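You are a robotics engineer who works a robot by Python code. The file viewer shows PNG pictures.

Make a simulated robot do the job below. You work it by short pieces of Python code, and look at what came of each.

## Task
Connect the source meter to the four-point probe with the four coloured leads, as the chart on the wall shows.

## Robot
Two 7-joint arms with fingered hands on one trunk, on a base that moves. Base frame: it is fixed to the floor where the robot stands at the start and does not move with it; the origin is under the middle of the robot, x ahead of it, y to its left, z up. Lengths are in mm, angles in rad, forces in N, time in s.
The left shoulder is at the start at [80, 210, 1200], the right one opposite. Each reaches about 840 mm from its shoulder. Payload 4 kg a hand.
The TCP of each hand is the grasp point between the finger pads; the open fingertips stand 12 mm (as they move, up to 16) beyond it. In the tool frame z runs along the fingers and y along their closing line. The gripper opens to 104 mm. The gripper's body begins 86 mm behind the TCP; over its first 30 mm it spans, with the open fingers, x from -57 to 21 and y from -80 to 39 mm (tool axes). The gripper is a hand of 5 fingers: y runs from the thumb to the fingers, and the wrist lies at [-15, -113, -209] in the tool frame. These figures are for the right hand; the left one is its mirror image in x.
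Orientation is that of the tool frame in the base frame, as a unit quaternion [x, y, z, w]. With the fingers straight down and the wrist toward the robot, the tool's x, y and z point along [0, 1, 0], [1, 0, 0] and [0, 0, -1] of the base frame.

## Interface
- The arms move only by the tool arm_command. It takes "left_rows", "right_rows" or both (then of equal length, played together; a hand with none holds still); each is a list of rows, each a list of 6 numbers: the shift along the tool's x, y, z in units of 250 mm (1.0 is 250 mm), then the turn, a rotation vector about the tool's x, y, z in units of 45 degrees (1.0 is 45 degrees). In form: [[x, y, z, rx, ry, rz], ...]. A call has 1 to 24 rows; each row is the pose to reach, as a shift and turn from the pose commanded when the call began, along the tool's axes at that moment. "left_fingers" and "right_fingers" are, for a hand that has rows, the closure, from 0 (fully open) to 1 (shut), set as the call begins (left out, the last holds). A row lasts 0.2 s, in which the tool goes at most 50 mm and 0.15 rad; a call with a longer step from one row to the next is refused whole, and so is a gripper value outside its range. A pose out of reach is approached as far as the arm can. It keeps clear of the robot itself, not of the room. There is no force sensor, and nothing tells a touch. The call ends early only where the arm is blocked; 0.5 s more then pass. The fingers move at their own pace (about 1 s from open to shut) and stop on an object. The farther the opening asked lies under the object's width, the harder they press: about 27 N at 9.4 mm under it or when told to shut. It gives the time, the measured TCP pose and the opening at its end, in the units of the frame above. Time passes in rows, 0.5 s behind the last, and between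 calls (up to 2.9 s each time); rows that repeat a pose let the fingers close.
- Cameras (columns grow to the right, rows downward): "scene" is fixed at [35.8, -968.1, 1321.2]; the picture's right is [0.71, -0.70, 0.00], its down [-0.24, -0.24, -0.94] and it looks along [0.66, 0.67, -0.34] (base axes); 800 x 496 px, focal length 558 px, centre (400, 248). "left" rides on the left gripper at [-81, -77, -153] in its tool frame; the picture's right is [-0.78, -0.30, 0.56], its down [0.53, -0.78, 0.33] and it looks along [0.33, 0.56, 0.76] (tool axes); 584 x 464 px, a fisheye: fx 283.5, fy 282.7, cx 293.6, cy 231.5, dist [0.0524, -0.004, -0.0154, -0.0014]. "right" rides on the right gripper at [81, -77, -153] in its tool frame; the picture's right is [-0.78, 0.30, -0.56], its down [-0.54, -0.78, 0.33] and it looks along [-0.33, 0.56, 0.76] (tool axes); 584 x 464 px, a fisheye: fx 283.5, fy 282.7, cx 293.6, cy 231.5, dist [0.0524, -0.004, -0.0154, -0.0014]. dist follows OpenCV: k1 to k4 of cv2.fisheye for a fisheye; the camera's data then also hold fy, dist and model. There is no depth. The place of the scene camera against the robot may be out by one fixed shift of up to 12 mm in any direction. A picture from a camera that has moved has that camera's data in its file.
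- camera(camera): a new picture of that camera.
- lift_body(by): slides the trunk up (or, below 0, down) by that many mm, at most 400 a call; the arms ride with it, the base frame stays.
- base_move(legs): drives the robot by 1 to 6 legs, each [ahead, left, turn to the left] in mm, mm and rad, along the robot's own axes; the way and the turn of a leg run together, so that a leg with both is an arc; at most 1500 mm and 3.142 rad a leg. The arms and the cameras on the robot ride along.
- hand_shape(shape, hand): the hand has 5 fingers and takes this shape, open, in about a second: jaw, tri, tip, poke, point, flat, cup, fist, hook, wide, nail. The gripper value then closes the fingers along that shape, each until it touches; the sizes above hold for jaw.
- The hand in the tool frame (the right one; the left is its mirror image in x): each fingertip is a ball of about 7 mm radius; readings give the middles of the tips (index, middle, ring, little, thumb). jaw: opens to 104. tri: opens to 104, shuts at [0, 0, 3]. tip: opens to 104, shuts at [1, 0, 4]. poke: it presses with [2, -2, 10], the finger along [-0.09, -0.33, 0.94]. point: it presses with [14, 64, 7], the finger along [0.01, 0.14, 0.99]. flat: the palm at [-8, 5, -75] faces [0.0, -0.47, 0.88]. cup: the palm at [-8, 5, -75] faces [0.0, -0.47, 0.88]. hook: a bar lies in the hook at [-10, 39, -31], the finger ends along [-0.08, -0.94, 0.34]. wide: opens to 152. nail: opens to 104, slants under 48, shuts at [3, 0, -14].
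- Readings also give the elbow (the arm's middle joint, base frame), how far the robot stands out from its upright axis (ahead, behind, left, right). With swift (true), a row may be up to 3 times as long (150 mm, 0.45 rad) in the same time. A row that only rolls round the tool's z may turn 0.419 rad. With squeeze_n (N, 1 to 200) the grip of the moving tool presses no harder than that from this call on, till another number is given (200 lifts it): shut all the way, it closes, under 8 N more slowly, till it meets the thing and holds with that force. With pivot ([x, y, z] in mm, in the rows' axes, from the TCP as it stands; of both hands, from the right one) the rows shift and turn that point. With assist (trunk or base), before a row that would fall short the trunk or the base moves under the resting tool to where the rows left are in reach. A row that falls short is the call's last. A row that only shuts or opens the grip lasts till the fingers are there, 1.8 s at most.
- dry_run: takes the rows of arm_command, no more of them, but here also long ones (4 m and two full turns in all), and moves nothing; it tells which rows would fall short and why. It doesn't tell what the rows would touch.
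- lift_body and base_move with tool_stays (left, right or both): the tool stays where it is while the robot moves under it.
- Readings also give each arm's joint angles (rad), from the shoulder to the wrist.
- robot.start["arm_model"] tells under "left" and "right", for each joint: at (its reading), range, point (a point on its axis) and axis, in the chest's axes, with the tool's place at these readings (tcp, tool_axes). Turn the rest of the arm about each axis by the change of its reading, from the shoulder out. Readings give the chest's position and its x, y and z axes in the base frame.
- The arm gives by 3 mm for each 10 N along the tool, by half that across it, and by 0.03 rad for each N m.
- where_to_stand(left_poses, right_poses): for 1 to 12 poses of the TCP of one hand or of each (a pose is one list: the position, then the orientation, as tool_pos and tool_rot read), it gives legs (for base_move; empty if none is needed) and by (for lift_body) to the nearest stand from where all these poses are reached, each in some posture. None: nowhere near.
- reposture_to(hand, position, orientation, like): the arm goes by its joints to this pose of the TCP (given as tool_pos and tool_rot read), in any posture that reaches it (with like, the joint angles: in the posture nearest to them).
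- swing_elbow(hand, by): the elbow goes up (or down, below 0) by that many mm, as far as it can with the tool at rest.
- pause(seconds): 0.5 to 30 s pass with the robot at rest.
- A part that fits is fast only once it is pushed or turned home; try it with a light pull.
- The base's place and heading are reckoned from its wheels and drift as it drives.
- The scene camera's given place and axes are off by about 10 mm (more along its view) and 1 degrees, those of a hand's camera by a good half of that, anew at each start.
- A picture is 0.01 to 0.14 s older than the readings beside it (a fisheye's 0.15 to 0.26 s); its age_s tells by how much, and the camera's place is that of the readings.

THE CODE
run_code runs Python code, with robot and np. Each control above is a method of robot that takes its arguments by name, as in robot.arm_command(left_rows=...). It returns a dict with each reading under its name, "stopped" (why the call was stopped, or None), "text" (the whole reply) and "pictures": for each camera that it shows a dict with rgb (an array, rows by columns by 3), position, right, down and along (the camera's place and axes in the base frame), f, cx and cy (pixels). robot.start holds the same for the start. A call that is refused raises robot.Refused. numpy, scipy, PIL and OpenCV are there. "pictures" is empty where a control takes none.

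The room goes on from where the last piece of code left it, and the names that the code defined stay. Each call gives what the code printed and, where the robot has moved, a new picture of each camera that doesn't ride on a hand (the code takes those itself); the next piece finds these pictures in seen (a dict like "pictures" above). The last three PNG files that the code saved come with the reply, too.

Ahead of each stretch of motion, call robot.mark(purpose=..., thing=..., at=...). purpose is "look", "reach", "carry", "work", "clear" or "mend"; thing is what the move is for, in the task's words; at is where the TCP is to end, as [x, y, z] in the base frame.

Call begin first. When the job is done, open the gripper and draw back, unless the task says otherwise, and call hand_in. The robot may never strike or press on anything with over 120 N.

Request:
begin()

```text
The code runs in /workdir/runs/start0.
t: 0.0
left_tool_pos: [578.4, -53.6, 1208.2]
left_tool_rot: [0.707, 0.707, 0.0, -0.001]
left_opening: 103.7
left_shape: jaw
left_fingertips: [[-6.3, 58.7, 2.3], [11.2, 59.4, 4.9], [28.3, 60.5, 0.4], [43.0, 57.8, -18.9], [-0.3, -58.8, 2.4]]
left_joint angles: [-0.607, 1.513, 0.065, 1.018, -0.431, -1.927, 0.307]
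left_elbow: [326.2, 37.6, 1166.1]
right_tool_pos: [324.1, -497.5, 1209.0]
right_tool_rot: [0.707, 0.707, 0.0, -0.001]
right_opening: 103.5
right_shape: jaw
right_fingertips: [[5.7, 57.6, 3.2], [-11.2, 58.7, 3.6], [-28.5, 59.3, 0.0], [-43.1, 57.1, -19.1], [-0.3, -59.1, 1.8]]
right_joint angles: [1.578, 1.47, -0.48, 1.588, 1.494, -2.012, -0.086]
right_elbow: [68.1, -507.2, 1151.8]
trunk travel left (down, up): [-575.0, 265.0]
robot x, y, heading: [-0.2, 0.8, 0.003]
stands out: [655.0, 270.0, 297.0, 561.0]
chest position: [3.2, -1.8, 1199.3]
chest axes: [[1.0, 0.0, -0.0022], [0.0, 1.0, 0.002], [0.0022, -0.002, 1.0]]
at 0 s; pictures: scene
```

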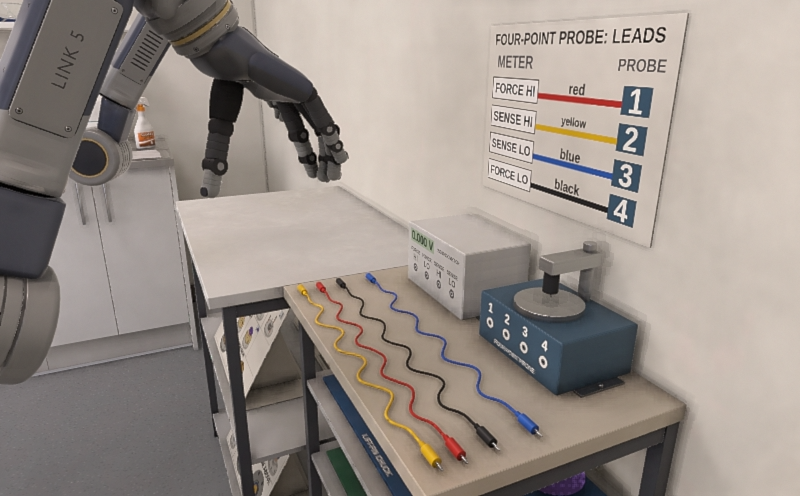

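```python
import numpy as np, cv2
from PIL import Image
print(robot.start.keys())
print(robot.start['arm_model'])
P={}
for c in ['scene','left','right']:
    r=robot.camera(camera=c)
    p=r['pictures'][c]; P[c]=p
    print(c,{k:v for k,v in p.items() if k!='rgb'})
    Image.fromarray(p['rgb']).save(c+'.png')
im=Image.fromarray(P['scene']['rgb']).crop((280,190,700,496)).resize((1680,1224),Image.LANCZOS); im.save('scene.png')
```

```text
dict_keys(['stopped', 'text', 't', 'left_tool_pos', 'left_tool_rot', 'left_opening', 'left_shape', 'left_fingertips', 'left_joint angles', 'left_elbow', 'right_tool_pos', 'right_tool_rot', 'right_opening', 'right_shape', 'right_fingertips', 'right_joint angles', 'right_elbow', 'trunk travel left (down, up)', 'robot x, y, heading', 'stands out', 'chest position', 'chest axes', 'pictures', 'arm_model'])
{'left': {'at': [-0.6065, 1.51303, 0.0644, 1.01665, -0.4311, -1.92649, 0.30683], 'range': [[-1.8675, 1.8675], [-1.15192, 2.16421], [-2.56563, 2.56563], [0.03491, 2.56563], [-2.86234, 2.86234], [-2.00713, 2.00713], [-3.00197, 3.00197]], 'point': [[77.2, 212.6, 69.8], [77.3, 212.4, -0.2], [151.2, 161.2, -5.1], [321.8, 41.2, -36.5], [356.8, 24.2, 53.5], [459.1, -33.0, 220.5], [501.4, -33.2, 164.7]], 'axis': [[-0.0022, 0.002, 1.0], [-0.57, -0.8216, 0.0004], [-0.8204, 0.5692, 0.0547], [-0.5659, -0.8219, 0.0647], [-0.5013, 0.2807, -0.8185], [-0.2407, -0.9538, -0.1797], [-0.6045, 0.0025, 0.7966]], 'slides': [False, False, False, False, False, False, False], 'tcp': [573.3, -48.7, 11.7], 'tool_axes': [[0.0001, 1.0, -0.0031], [1.0, -0.0001, 0.0034], [0.0034, -0.0031, -1.0]]}, 'right': {'at': [1.57865, 1.46939, -0.47944, 1.58842, 1.49383, -2.01306, -0.08517], 'range': [[-1.8675, 1.8675], [-1.15192, 2.16421], [-2.56563, 2.56563], [0.03491, 2.56563], [-2.86234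, 2.86234], [-2.00713, 2.00713], [-3.00197, 3.00197]], 'point': [[77.2, -207.4, 70.7], [77.3, -207.6, 0.7], [76.7, -297.1, -8.2], [65.9, -504.2, -46.8], [109.9, -491.4, 39.9], [203.5, -506.6, 220.6], [245.8, -506.7, 164.8]], 'axis': [[0.0022, -0.002, -1.0], [-1.0, 0.0078, -0.0022], [-0.0075, -0.995, -0.0993], [-0.8886, -0.0389, 0.457], [0.4587, -0.0742, 0.8855], [-0.0678, -0.9965, -0.0484], [0.6045, -0.0025, -0.7966]], 'slides': [False, False, False, False, False, False, False], 'tcp': [317.7, -492.2, 11.7], 'tool_axes': [[0.0, 1.0, -0.0031], [1.0, 0.0, 0.0034], [0.0034, -0.0031, -1.0]]}}
scene {'position': array([  35.8, -968.1, 1321.2]), 'right': array([ 0.7119, -0.7023,  0.    ]), 'down': array([-0.2387, -0.242 , -0.9404]), 'along': array([ 0.6605,  0.6695, -0.34  ]), 'f': 557.7, 'cx': 400.0, 'cy': 248.0, 'age_s': 0.016}
left {'position': array([ 502.6, -135.4, 1363.4]), 'right': array([-0.2967, -0.7756, -0.5571]), 'down': array([-0.7771,  0.5351, -0.3311]), 'along': array([ 0.5549,  0.3347, -0.7616]), 'f': 283.5, 'cx': 293.6, 'cy': 231.5, 'fy': 282.7, 'dist': array([ 0.0524, -0.004 , -0.0154, -0.0014]), 'model': 'fisheye', 'age_s': 0.183}
right {'position': array([ 245.9, -416.2, 1360.8]), 'right': array([ 0.2966, -0.7766,  0.5559]), 'down': array([-0.7764, -0.5351, -0.3331]), 'along': array([ 0.5561, -0.3328, -0.7617]), 'f': 283.5, 'cx': 293.6, 'cy': 231.5, 'fy': 282.7, 'dist': array([ 0.0524, -0.004 , -0.0154, -0.0014]), 'model': 'fisheye', 'age_s': 0.171}
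at 0 s; pictures: left.png, right.png, scene.png
```

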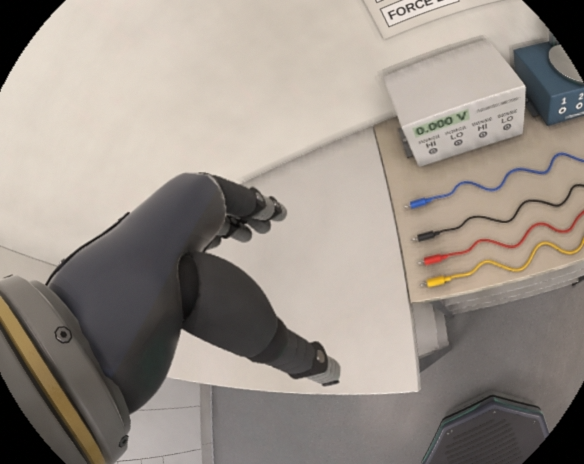

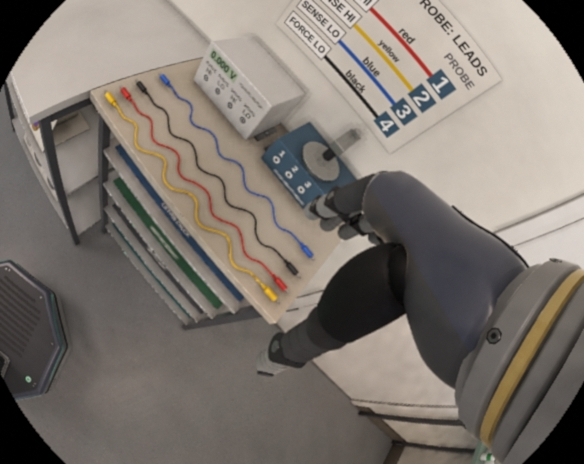

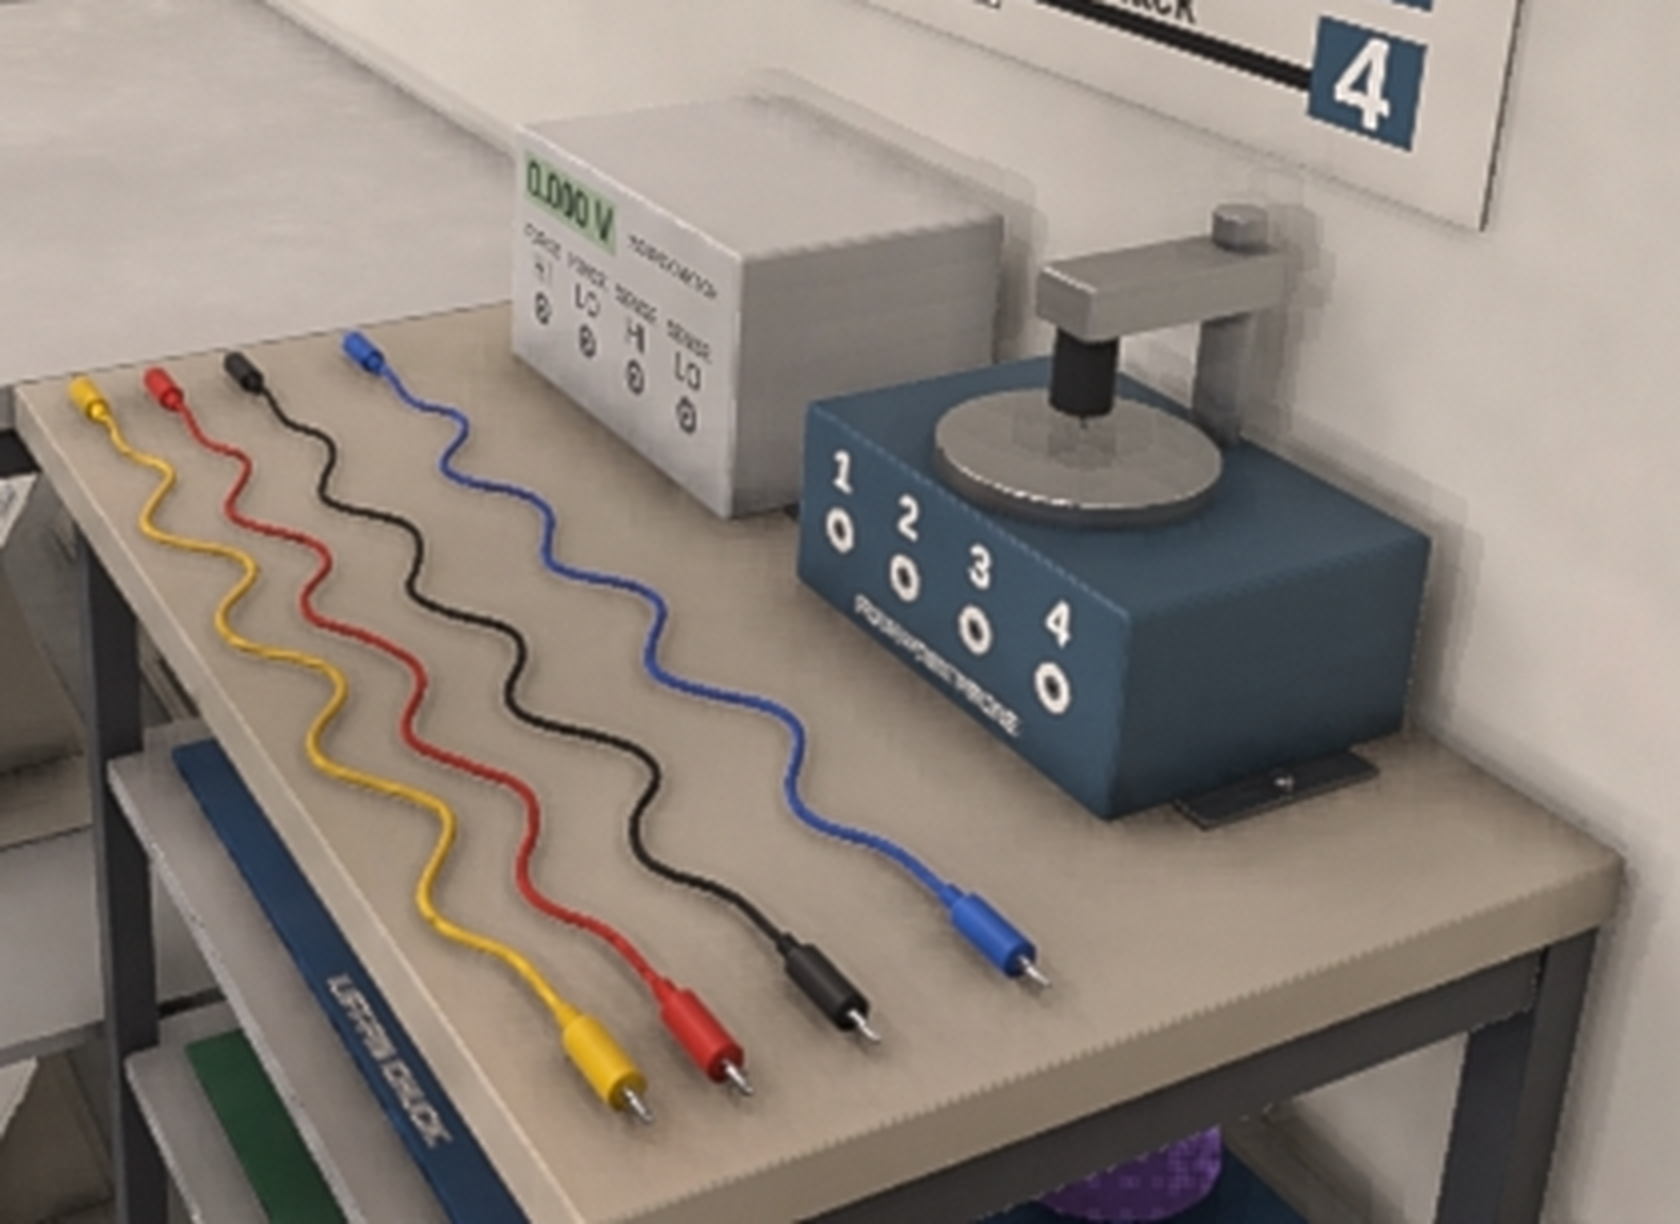

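```python
from PIL import ImageDraw
from scipy.spatial.transform import Rotation as Rot
from scipy.optimize import least_squares
np.set_printoptions(precision=2,suppress=True,linewidth=160)
def camR(p): 
    M=np.array([p['right'],p['down'],p['along']]).T
    u,s,vt=np.linalg.svd(M); return u@vt
def ray(p,uv):
    u,v=uv
    if 'dist' in p:
        K=np.array([[p['f'],0,p['cx']],[0,p['fy'],p['cy']],[0,0,1]])
        xd=(u-p['cx'])/p['f']; yd=(v-p['cy'])/p['fy']; td=np.hypot(xd,yd); k=p['dist']; t=td
        for i in range(20):
            f=t*(1+k[0]*t**2+k[1]*t**4+k[2]*t**6+k[3]*t**8)-td
            t-=f/(1+3*k[0]*t**2+5*k[1]*t**4+7*k[2]*t**6+9*k[3]*t**8)
        d=np.array([xd/td*np.sin(t),yd/td*np.sin(t),np.cos(t)]) if td>1e-9 else np.array([0,0,1.])
    else:
        d=np.array([(u-p['cx'])/p['f'],(v-p['cy'])/p['f'],1]); d/=np.linalg.norm(d)
    return np.array(p['position'],float),camR(p)@d
def proj(p,X):
    X=np.asarray(X,float); c=(X-p['position'])@camR(p)
    if 'dist' in p:
        r=np.hypot(c[...,0],c[...,1]); t=np.arctan2(r,c[...,2]); k=p['dist']
        td=t*(1+k[0]*t**2+k[1]*t**4+k[2]*t**6+k[3]*t**8)
        return np.stack([p['cx']+p['f']*td*c[...,0]/r,p['cy']+p['fy']*td*c[...,1]/r],-1)
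    return np.stack([p['cx']+p['f']*c[...,0]/c[...,2],p['cy']+p['f']*c[...,1]/c[...,2]],-1)
def tri(obs):
    A=np.zeros((3,3));b=np.zeros(3)
    for p,uv in obs:
        o,d=ray(p,uv); M=np.eye(3)-np.outer(d,d); A+=M; b+=M@o
    X=np.linalg.solve(A,b)
    return X,[proj(p,X)-uv for p,uv in obs]
def onplane(p,uv,ax,val):
    o,d=ray(p,uv); return o+d*(val-o[ax])/d[ax]
def zoom(p,box,s,name,pts=None,grid=10):
    x0,y0,x1,y1=box
    im=Image.fromarray(p['rgb']).crop(box).resize(((x1-x0)*s,(y1-y0)*s),Image.BICUBIC)
    d=ImageDraw.Draw(im)
    if grid:
        for x in range((x0//grid+1)*grid,x1,grid):
            X=(x-x0+.5)*s; d.line([X,0,X,8],fill=(255,0,0)); d.text((X+2,8),str(x),fill=(255,0,0))
        for y in range((y0//grid+1)*grid,y1,grid):
            Y=(y-y0+.5)*s; d.line([0,Y,8,Y],fill=(255,0,0)); d.text((10,Y-5),str(y),fill=(255,0,0))
    if pts is not None:
        for u,v in pts:
            X=(u-x0+.5)*s;Y=(v-y0+.5)*s
            d.line([X-5,Y,X+5,Y],fill=(0,255,0)); d.line([X,Y-5,X,Y+5],fill=(0,255,0))
    if name: im.save(name)
    return im
zoom(P['left'],(370,20,584,320),5,'a.png')
zoom(P['right'],(80,20,380,340),4,'b.png')
zoom(P['scene'],(280,200,580,400),5,'c.png')
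```

```text
at 0 s; pictures: a.png, b.png, c.png
```

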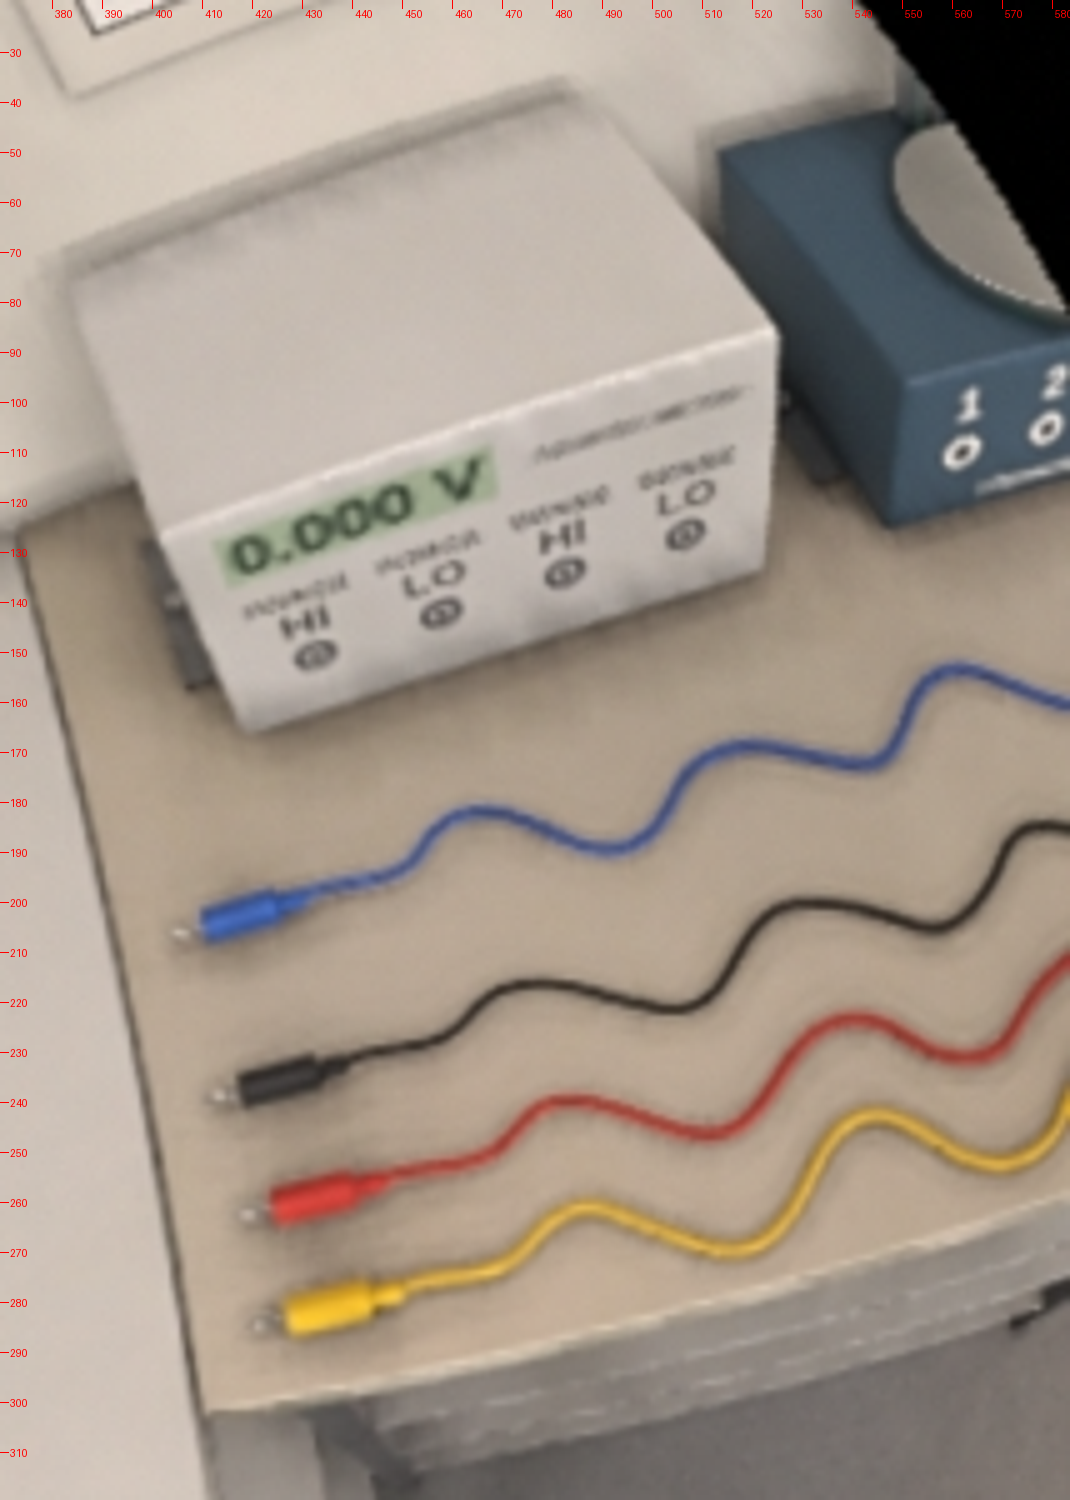

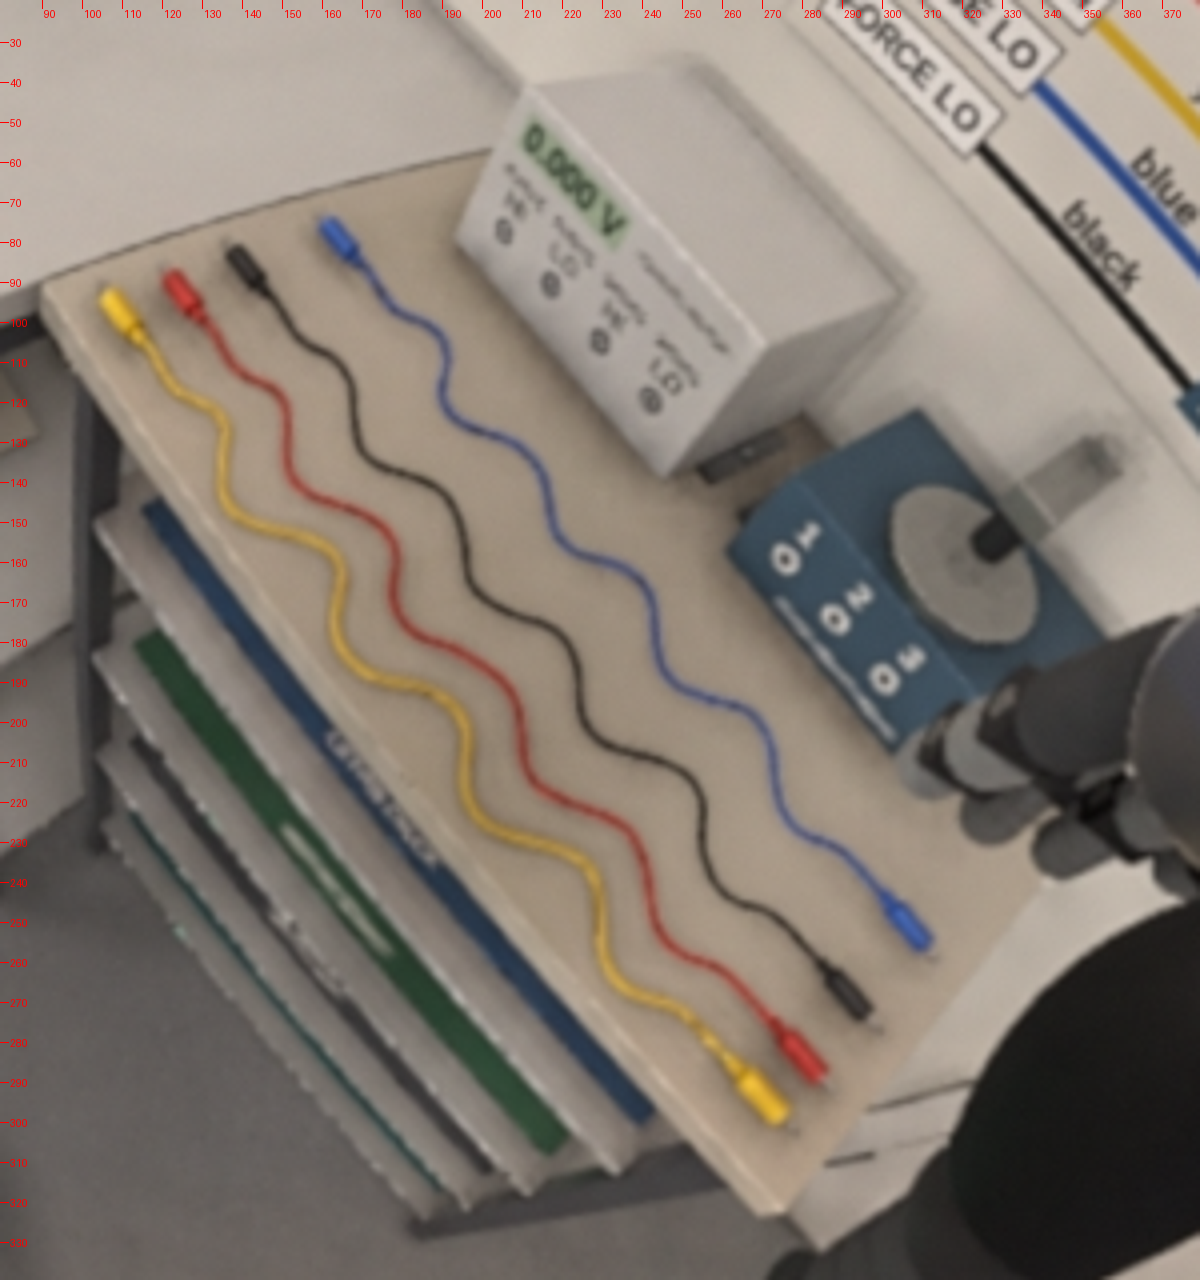

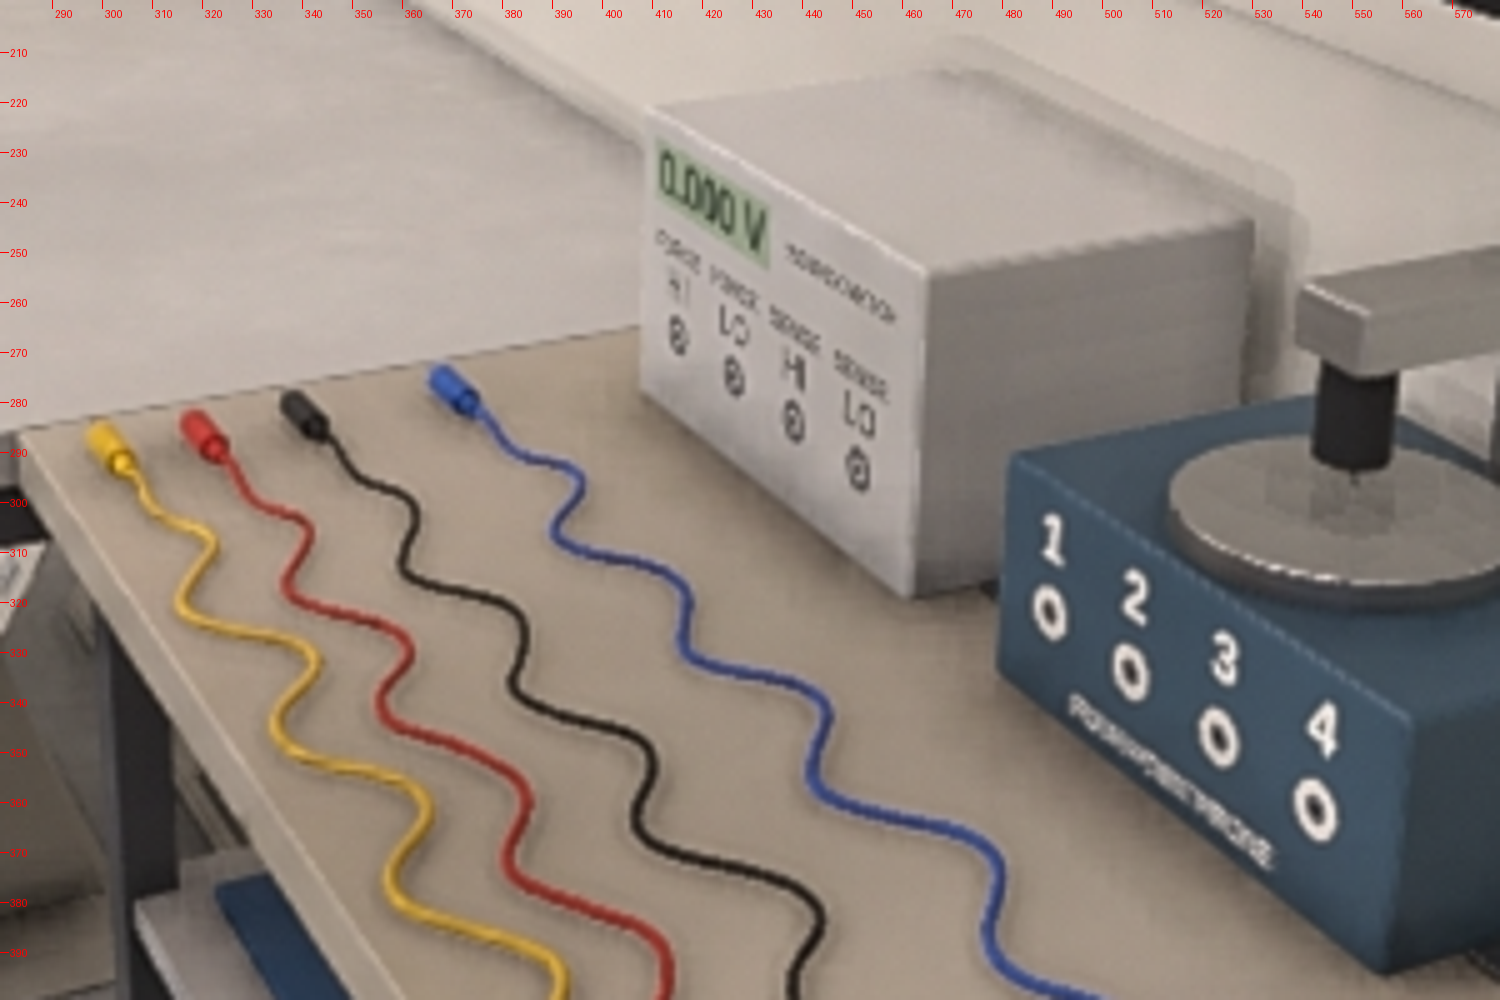

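```python
def L(x,y): return np.array([370+x/5-.5,20+y/5-.5])
def Rr(x,y): return np.array([80+x/4-.5,20+y/4-.5])
def S(x,y): return np.array([280+x/5-.5,200+y/5-.5])
def S2(x,y): return np.array([280+x/4-.5,190+y/4-.5])
O={
'FH':dict(left=L(315,655),right=Rr(504,232),scene=S(678,336)),
'FL':dict(left=L(441,613),right=Rr(550,285),scene=S(734,377)),
'SH':dict(left=L(565,573),right=Rr(600,342),scene=S(794,421)),
'SL':dict(left=L(685,535),right=Rr(651,401),scene=S(858,469)),
'P1':dict(left=L(962,452),right=Rr(786,560),scene=S(1050,613)),
'P2':dict(left=L(1046,428),right=Rr(835,619),scene=S(1130,672)),
'P3':dict(right=Rr(885,680),scene=S(1219,737)),
'P4':dict(scene=S(1315,809)),
'bL':dict(left=L(240,917),right=Rr(337,237),scene=S(449,386)),
'kL':dict(left=L(278,1082),right=Rr(245,266),scene=S(301,411)),
'rL':dict(left=L(313,1201),right=Rr(182,291),scene=S(201,432)),
'yL':dict(left=L(328,1308),right=Rr(118,309),scene=S(109,443)),
'bR':dict(right=Rr(910,927),scene=S2(993,936)),
'kR':dict(right=Rr(851,998),scene=S2(826,986)),
'rR':dict(right=Rr(804,1061),scene=S2(703,1033)),
'yR':dict(right=Rr(763,1098),scene=S2(605,1062)),
'mTL':dict(left=L(163,535),right=Rr(527,88),scene=S(645,108)),
'mTR':dict(left=L(777,331),right=Rr(764,346),scene=S(927,272)),
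'mBL':dict(left=L(245,733),right=Rr(455,240),scene=S(640,390)),
'mBR':dict(left=L(764,568),right=Rr(664,478),scene=S(912,598)),
'pBL':dict(left=L(890,528),right=Rr(726,549),scene=S(997,673)),
'pTL':dict(left=L(905,381),right=Rr(803,476),scene=S(1011,457)),
'tFL':dict(left=L(207,1412),right=Rr(42,287),scene=S(20,432)),
}
for k,o in O.items():
    if len(o)>1:
        X,e=tri([(P[c],uv) for c,uv in o.items()]); print(k,X,np.array(e).ravel())
        if len(o)==3: 
            X,e=tri([(P[c],o[c]) for c in ('left','right')]); print('    hands',X,np.array(e).ravel())
```

```text
FH [ 797.25 -252.62  910.53] [ 1.44  3.43 -2.05  0.25  4.58 -3.16]
    hands [ 805.87 -255.04  908.54] [ 0.    0.39  0.29 -0.1 ]
FL [ 780.31 -298.43  911.61] [ 1.23  3.84 -1.68  0.42  4.55 -3.45]
    hands [ 787.22 -301.01  911.42] [ 0.01  0.79  0.57 -0.22]
SH [ 763.63 -344.35  912.53] [ 1.27  4.   -1.68  0.39  4.75 -3.65]
    hands [ 770.5  -347.29  912.33] [ 0.01  0.87  0.63 -0.25]
SL [ 747.09 -389.74  913.35] [ 1.26  4.26 -1.62  0.41  5.01 -3.98]
    hands [ 753.73 -392.95  913.53] [ 0.02  1.04  0.76 -0.31]
P1 [ 705.63 -505.25  914.85] [ 1.04  4.82 -1.25  0.68  5.56 -5.07]
    hands [ 710.93 -508.28  917.09] [ 0.06  1.49  1.11 -0.48]
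P2 [ 690.98 -546.37  915.46] [ 1.03  5.01 -1.08  0.66  5.8  -5.42]
    hands [ 696.09 -549.4   918.  ] [ 0.09  1.69  1.29 -0.56]
P3 [ 671.28 -586.64  914.21] [-2.57  1.92  3.18 -3.8 ]
bL [ 742.83 -174.45  880.12] [ 0.98  2.64 -2.3   0.61  4.44 -2.5 ]
    hands [ 749.37 -176.18  879.16] [ 0.02 -0.25 -0.19  0.05]
kL [ 681.98 -152.94  879.96] [ 0.74  2.07 -2.61  0.94  4.41 -2.2 ]
    hands [ 686.93 -154.71  880.42] [ 0.12 -0.78 -0.6   0.13]
rL [ 639.94 -141.69  880.21] [ 0.39  1.41 -2.86  1.54  4.25 -2.24]
    hands [ 643.17 -143.79  883.52] [ 0.24 -1.29 -0.99  0.18]
yL [ 605.42 -127.29  881.4 ] [-0.02  1.56 -2.35  1.79  3.93 -2.13]
    hands [ 607.68 -129.61  886.38] [ 0.18 -0.85 -0.66  0.11]
bR [ 563.11 -668.46  882.12] [-2.58  1.98  4.01 -4.13]
kR [ 504.35 -648.14  884.  ] [-2.64  2.1   4.29 -3.96]
rR [ 460.66 -636.05  883.92] [-2.36  1.92  4.02 -3.36]
yR [ 432.97 -623.15  882.2 ] [-2.5   2.09  4.38 -3.41]
mTL [ 810.37 -220.72  996.65] [ 2.34  4.19 -2.25 -0.41  4.68 -3.21]
    hands [ 822.64 -222.83  992.57] [ 0.05  0.8   0.56 -0.22]
mTR [ 737.02 -422.8  1000.46] [ 1.16  5.1  -0.96  0.59  4.26 -4.56]
    hands [ 741.18 -424.95 1003.27] [ 0.14  1.81  1.27 -0.58]
mBL [ 810.05 -220.39  872.91] [ 1.75  3.25 -2.37 -0.19  4.98 -2.78]
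    hands [ 822.2  -222.65  866.78] [-0.    0.19  0.14 -0.05]
mBR [ 736.93 -423.68  878.25] [ 0.68  3.67 -1.41  0.97  4.68 -4.15]
    hands [ 741.17 -425.78  881.16] [ 0.    0.77  0.57 -0.23]
pBL [ 717.01 -477.91  879.35] [ 0.6   4.36 -1.51  1.41  5.62 -5.44]
    hands [ 721.01 -479.67  884.33] [ 0.02  0.96  0.72 -0.29]
pTL [ 718.75 -479.13  957.96] [ 1.87  4.66 -2.83  0.6   6.58 -5.67]
    hands [ 727.21 -484.28  957.99] [ 0.03  0.47  0.35 -0.15]
tFL [598.01 -75.36 870.62] [ 0.45  0.84 -2.79  1.15  3.81 -1.39]
    hands [601.17 -77.3  872.6 ] [ 0.39 -1.45 -1.14  0.13]
at 0 s; pictures: none, as the robot has not moved
```

```python
st=robot.start
def pose(r,h): return np.array(r[h+'_tool_pos'],float),Rot.from_quat(r[h+'_tool_rot']).as_matrix()
def corr(p,x):
    q=dict(p); R=camR(p); R2=R@Rot.from_rotvec(x[3:6]).as_matrix()
    q['position']=np.array(p['position'])+R@x[:3]; q['right'],q['down'],q['along']=R2.T; return q
names=list(O.keys())
cams=['left','right','scene']
def model(s):
    th,u0,zs,zt,v1,dv1,v2,dv2,rp=s[:9]
    U=np.array([np.cos(th),np.sin(th),0]);V=np.array([-np.sin(th),np.cos(th),0]);Z=np.array([0,0,1.])
    W=lambda u,v,z:U*u+V*v+Z*z
    X={}
    for i,k in enumerate(['FH','FL','SH','SL']): X[k]=W(u0,v1-i*dv1,zs)
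    for i,k in enumerate(['P1','P2','P3','P4']): X[k]=W(s[9],v2-i*dv2,s[10])
    j=11
    for k in ['bL','kL','rL','yL','bR','kR','rR','yR']: X[k]=W(s[j],s[j+1],zt+rp); j+=2
    X['mTL']=W(u0,s[j],s[j+2]);X['mTR']=W(u0,s[j+1],s[j+2]);X['mBL']=W(u0,s[j],zt);X['mBR']=W(u0,s[j+1],zt);j+=3
    X['pBL']=W(s[9],s[j],zt);X['pTL']=W(s[9],s[j],s[j+1]);j+=2
    X['tFL']=W(s[j],s[j+1],zt)
    return X
s0=np.array([-.35,836,911,873,36,49,-233,44,7,836,912,758,91,693,90,650,86,613,88,758,-435,696,-436,651,-440,621,-437,72,-145,997,-203,957,588,135.])
def res(x):
    X=model(x[18:]); r=[]
    for i,c in enumerate(cams):
        q=corr(P[c],x[6*i:6*i+6]); sg=2 if c=='scene' else 1
        r+=list(x[6*i:6*i+3]/(4*sg))+list(x[6*i+3:6*i+6]/(0.007*sg))
        for k in names:
            if c in O[k]: r+=list((proj(q,X[k])-O[k][c])/(0.3 if k[0] in 'FSP' else 0.6))
    r.append((x[18+8]-7)/1)
    return np.array(r)
f=least_squares(res,np.r_[np.zeros(18),s0],x_scale='jac')
print(f.cost,len(f.fun)); print(f.x[:18].reshape(3,6)*[1,1,1,57.3,57.3,57.3]); print(f.x[18:], np.degrees(f.x[18]))
B0=f.x.copy()
Pc={c:corr(P[c],B0[6*i:6*i+6]) for i,c in enumerate(cams)}
th=B0[18]; RB=Rot.from_euler('z',th).as_matrix(); zt=B0[21]
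for nm,c,uv,z in [('white table front corner','scene',(207,300),zt),('white front far','scene',(177,202),zt),('bench right back','scene',(686,404),zt),('bench right front','right',(272,323),zt),('base corner','right',(66,345),200),('base corner L','left',(497,395),200)]:
    print(nm,onplane(Pc[c],uv,2,z)@RB, onplane(Pc[c],uv,2,z))
zoom(P['scene'],(410,400,560,485),10,'a.png')
```

```text
37.72317660097063 143
[[  3.37   0.83   5.05   0.11  -0.24   0.43]
 [  0.47   0.22  -3.72   0.34  -0.28  -0.04]
 [  3.48 -11.83  -2.3    0.11   0.19  -0.21]]
[  -0.34  834.85  918.43  883.15   28.01   47.97 -237.78   43.85    6.24  834.85  918.69  757.5    82.89  693.49   83.19  650.56   80.09  614.08   82.63
  756.75 -441.19  695.26 -440.23  650.02 -443.07  618.42 -440.92   61.32 -151.22 1005.51 -209.21  963.49  589.07  126.58] -19.36978914013178
white table front corner [441.42 118.94 883.15] [455.89 -34.19 883.15]
white front far [452.49 893.03 883.15] [723.06 692.41 883.15]
bench right back [ 981.09 -492.43  883.15] [ 762.23 -789.95  883.15]
bench right front [ 581.86 -482.23  883.15] [ 388.99 -647.92  883.15]
base corner [ 191.14 -199.55  200.  ] [ 114.14 -251.65  200.  ]
base corner L [280.67 -34.55 200.  ] [ 253.32 -125.68  200.  ]
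at 0 s; pictures: a.png
```

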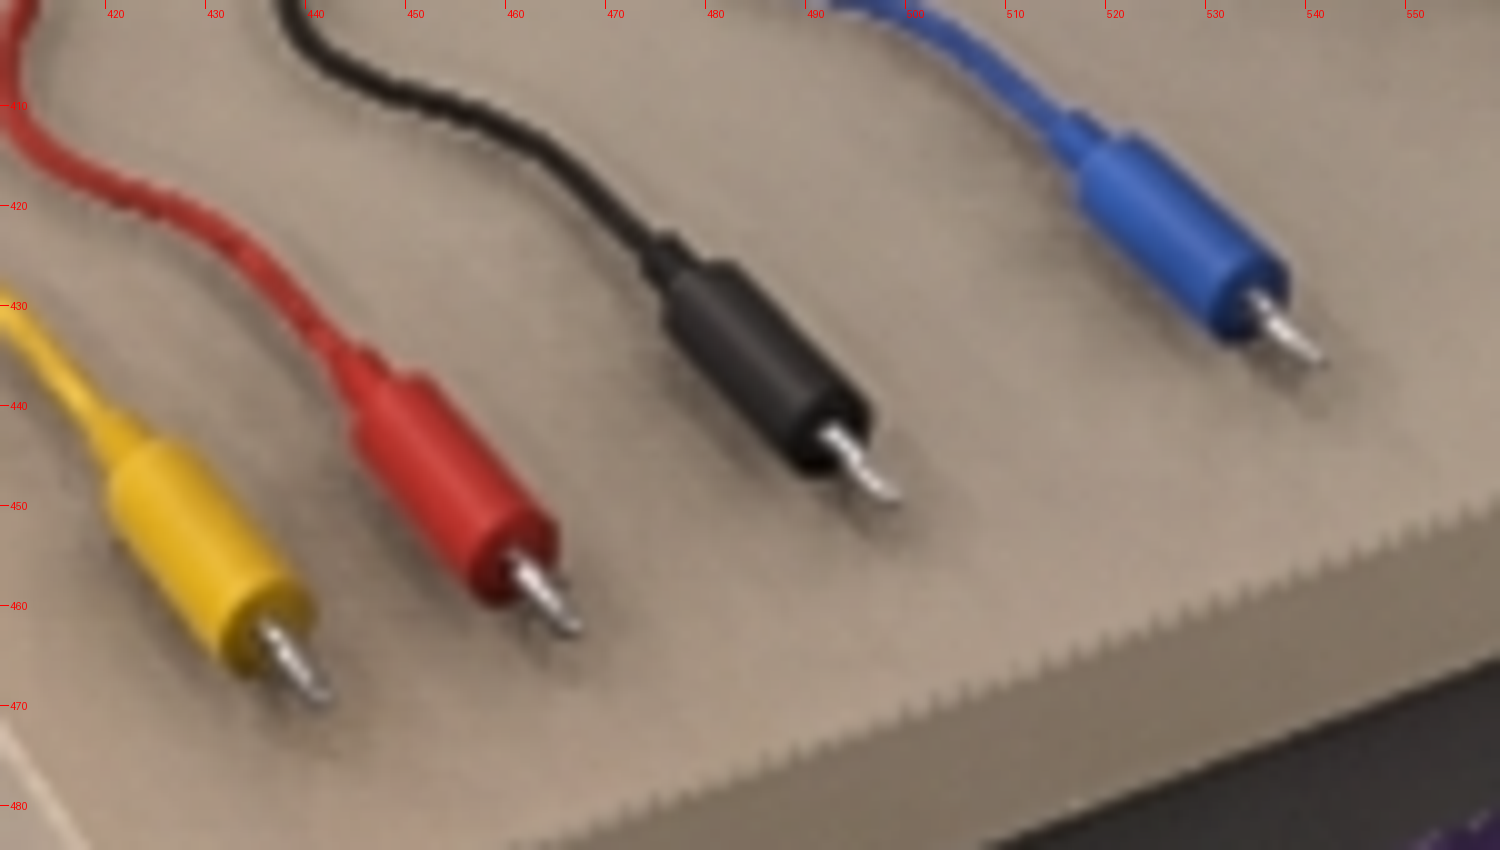

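```python
def Sa(x,y): return np.array([410+x/10-.5,400+y/10-.5])
for nm,pts in dict(k=[(662,252),(700,298),(827,428),(893,497)],r=[(352,365),(392,412),(513,555),(575,630)],y=[(113,428),(150,478),(267,627),(323,698)],b=[(1070,130),(1112,170),(1250,297),(1320,360)]).items():
    print(nm,[ (onplane(Pc['scene'],Sa(*p),2,zt+6.5)@RB)[:2] for p in pts])
print('dia',np.linalg.norm(np.array([750,620,0])*0+1)*0, (np.hypot(862-790,392-466))/10/557.7*((RB@[695,-455,890]-Pc['scene']['position'])@Pc['scene']['along']))
AM=st['arm_model']
def fk(h,q):
    m=AM[h]; p=np.array(m['tcp'],float); R=np.array(m['tool_axes']).T
    pts=[np.array(x,float) for x in m['point']]
    for i in range(6,-1,-1):
        a=np.array(m['axis'][i]); a=a/np.linalg.norm(a); Ri=Rot.from_rotvec(a*(q[i]-m['at'][i])).as_matrix(); o=np.array(m['point'][i])
        p=o+Ri@(p-o); R=Ri@R
        for j in range(i+1,7): pts[j]=o+Ri@(pts[j]-o)
    return p,R,pts
def ik(h,p,R,q0,w=0.02):
    rg=np.array(AM[h]['range']); q0=np.clip(q0,rg[:,0]+.02,rg[:,1]-.02)
    def r(q):
        pp,RR,_=fk(h,q); return np.r_[(pp-p)/10,Rot.from_matrix(RR@R.T).as_rotvec()*20,w*(q-q0)]
    f=least_squares(r,q0,bounds=(rg[:,0]+.01,rg[:,1]-.01)); return f.x,np.linalg.norm(f.fun[:6])
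def grip_R(h,d,a):
    # d: horizontal direction of the pin; index side leads, fingers lean a toward the pin
    d=np.array(d,float); d/=np.linalg.norm(d); Z=np.array([0,0,1.])
    z=np.sin(a)*d-np.cos(a)*Z; x=np.cos(a)*d+np.sin(a)*Z
    if h=='left': x=-x
    return np.array([x,np.cross(z,x),z]).T
def test(h,base,zc,a,poses,q0):
    Rb=Rot.from_euler('z',base[2]).as_matrix(); o=np.array([base[0],base[1],zc]); q=np.array(q0)
    for p,d in poses:
        R=grip_R(h,d,a); q,e=ik(h,Rb.T@(np.array(p)-o),Rb.T@R,q); el=Rb@fk(h,q)[2][3]+o
        print(p,'q',q,'err %.2f'%e,'elbow',el.round())
a=np.radians(28)
posesR=[((757,80,890),(0,1,0)),((780,0,930),(1,1,0)),((815,-116,918),(1,0,0)),((614,80,890),(0,1,0)),((720,50,930),(1,1,0)),((815,28,918),(1,0,0))]
for base,zc in [((100,200,.34),1200),((120,250,0),1200),((100,100,.34),1200),((100,200,.34),1300),((100,200,.34),1100)]:
    print(base,zc); test('right',base,zc,a,posesR,[0.3,1.3,-.48,1.4,.3,-1.6,0])
```

```text
k [array([ 695.33, -416.92]), array([ 694.73, -426.5 ]), array([ 695.24, -453.35]), array([ 695.35, -466.83])]
r [array([ 649.46, -419.31]), array([ 649.54, -428.84]), array([ 649.7 , -456.45]), array([ 649.63, -470.11])]
y [array([ 617.88, -417.25]), array([ 617.77, -426.96]), array([ 618.13, -454.85]), array([ 618.32, -467.46])]
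b [array([ 756.7 , -418.18]), array([ 756.54, -427.27]), array([ 756.56, -455.12]), array([ 756.75, -468.35])]
dia 0.0 12.310986795526341
(100, 200, 0.34) 1200
(757, 80, 890) q [ 0.6   0.54 -0.15  1.43  0.54 -1.32  0.11] err 0.00 elbow [375.  -8. 934.]
(780, 0, 930) q [ 0.49  0.53 -0.1   1.59 -0.08 -1.35  0.9 ] err 0.00 elbow [376.   8. 933.]
(815, -116, 918) q [ 0.47  0.75 -0.1   1.19 -0.56 -1.46  1.62] err 0.00 elbow [431.   4. 968.]
(614, 80, 890) q [ 0.62  0.12 -0.04  1.98  0.53 -1.49  0.06] err 0.00 elbow [257.  25. 901.]
(720, 50, 930) q [ 0.36  0.37 -0.11  1.84 -0.19 -1.45  1.  ] err 0.00 elbow [332.  26. 914.]
(815, 28, 918) q [ 0.19  0.79 -0.15  1.13 -0.64 -1.64  1.87] err 0.00 elbow [441.  58. 976.]
(120, 250, 0) 1200
(757, 80, 890) q [ 0.32  0.69 -0.27  1.21  0.63 -1.23  0.1 ] err 0.00 elbow [364. -19. 958.]
(780, 0, 930) q [ 0.23  0.67 -0.21  1.39 -0.02 -1.27  0.93] err 0.00 elbow [363.  -1. 953.]
(815, -116, 918) q [ 0.19  0.91 -0.23  0.93 -0.47 -1.38  1.71] err 0.00 elbow [ 418.   -5. 1002.]
(614, 80, 890) q [ 0.43  0.27 -0.22  1.81  0.57 -1.45  0.09] err 0.00 elbow [251.  13. 906.]
(720, 50, 930) q [ 0.16  0.5  -0.24  1.66 -0.12 -1.39  1.03] err 0.00 elbow [322.  17. 928.]
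(815, 28, 918) q [-0.07  0.94 -0.28  0.88 -0.52 -1.55  1.95] err 0.00 elbow [ 429.   53. 1010.]
(100, 100, 0.34) 1200
(757, 80, 890) q [ 0.42  0.54 -0.25  1.44  0.41 -1.22  0.37] err 0.00 elbow [380. -86. 934.]
(780, 0, 930) q [ 0.31  0.56 -0.21  1.57 -0.23 -1.4   1.16] err 0.00 elbow [385. -70. 936.]
(815, -116, 918) q [ 0.3   0.77 -0.18  1.17 -0.6  -1.6   1.81] err 0.00 elbow [437. -65. 972.]
(614, 80, 890) q [ 0.38  0.1  -0.2   1.99  0.3  -1.35  0.38] err 0.00 elbow [254. -75. 900.]
(720, 50, 930) q [ 0.16  0.44 -0.23  1.75 -0.35 -1.52  1.27] err 0.00 elbow [351. -55. 921.]
(815, 28, 918) q [ 0.    0.91 -0.2   0.93 -0.63 -1.71  2.08] err 0.00 elbow [ 455.    1. 1001.]
(100, 200, 0.34) 1300
(757, 80, 890) q [ 0.6   0.44 -0.17  1.22  0.6  -1.05 -0.06] err 0.00 elbow [ 348.   -2. 1021.]
(780, 0, 930) q [ 0.47  0.38 -0.07  1.43 -0.11 -1.04  0.92] err 0.00 elbow [ 335.   17. 1015.]
(815, -116, 918) q [ 0.44  0.65 -0.06  1.01 -0.63 -1.22  1.78] err 0.00 elbow [ 407.   12. 1050.]
(614, 80, 890) q [ 0.52 -0.03  0.05  1.75  0.58 -1.18 -0.14] err 0.00 elbow [ 215.   36. 1001.]
(720, 50, 930) q [ 0.28  0.19 -0.01  1.67 -0.23 -1.11  1.04] err 0.00 elbow [ 280.   32. 1002.]
(815, 28, 918) q [ 0.13  0.69 -0.05  0.94 -0.72 -1.4   2.03] err 0.00 elbow [ 415.   66. 1057.]
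(100, 200, 0.34) 1100
(757, 80, 890) q [ 0.57  0.73 -0.11  1.52  0.53 -1.57  0.24] err 0.00 elbow [423. -14. 864.]
(780, 0, 930) q [ 0.5   0.77 -0.12  1.64 -0.05 -1.63  0.89] err 0.00 elbow [434.  -4. 872.]
(815, -116, 918) q [ 0.5   0.94 -0.15  1.25 -0.51 -1.68  1.51] err 0.00 elbow [469. -10. 908.]
(614, 80, 890) q [ 0.67  0.4  -0.12  2.09  0.58 -1.81  0.3 ] err 0.00 elbow [336.  -5. 817.]
(720, 50, 930) q [ 0.46  0.66 -0.23  1.89 -0.11 -1.78  1.01] err 0.00 elbow [409.   6. 852.]
(815, 28, 918) q [ 0.26  0.98 -0.29  1.19 -0.53 -1.86  1.78] err 0.00 elbow [481.  43. 919.]
at 0 s; pictures: none, as the robot has not moved
```

```python
robot.mark(purpose='reach',thing='blue lead, meter end',at=list(RB@[757,80,892]))
r=robot.hand_shape(shape='tip',hand='right'); print(r['text'])
ps=robot.camera(camera='scene')['pictures']['scene']; pr=robot.camera(camera='right')['pictures']['right']
p,R=pose(r,'right'); tips=p+np.array(r['right_fingertips'])@R.T
zoom(ps,(130,0,400,220),5,'a.png',proj(ps,tips))
zoom(pr,(200,120,500,420),4,'b.png',proj(pr,tips))
```

```text
t: 0.9
left_tool_pos: [578.2, -53.5, 1208.6]
left_tool_rot: [0.707, 0.707, 0.0, -0.001]
left_opening: 103.7
left_shape: jaw
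left_fingertips: [[-6.3, 58.7, 2.3], [11.2, 59.4, 4.9], [28.3, 60.5, 0.4], [43.0, 57.8, -18.9], [-0.3, -58.8, 2.4]]
left_joint angles: [-0.606, 1.515, 0.065, 1.014, -0.431, -1.927, 0.307]
left_elbow: [326.2, 37.6, 1166.1]
right_tool_pos: [323.8, -497.4, 1209.2]
right_tool_rot: [0.707, 0.707, 0.0, -0.001]
right_opening: 103.1
right_shape: tip
right_fingertips: [[1.1, 58.2, 2.8], [-9.4, -3.2, -43.5], [-25.3, -8.1, -50.5], [-36.6, -9.1, -54.8], [-0.3, -59.1, 1.8]]
right_joint angles: [1.578, 1.47, -0.48, 1.588, 1.494, -2.014, -0.084]
right_elbow: [68.1, -507.2, 1151.8]
trunk travel left (down, up): [-575.0, 265.0]
robot x, y, heading: [-0.2, 0.8, 0.003]
stands out: [655.0, 270.0, 297.0, 561.0]
chest position: [3.1, -1.9, 1199.3]
chest axes: [[1.0, 0.0, -0.0021], [0.0, 1.0, 0.002], [0.0021, -0.002, 1.0]]
at 1 s; pictures: scene, a.png, b.png
```

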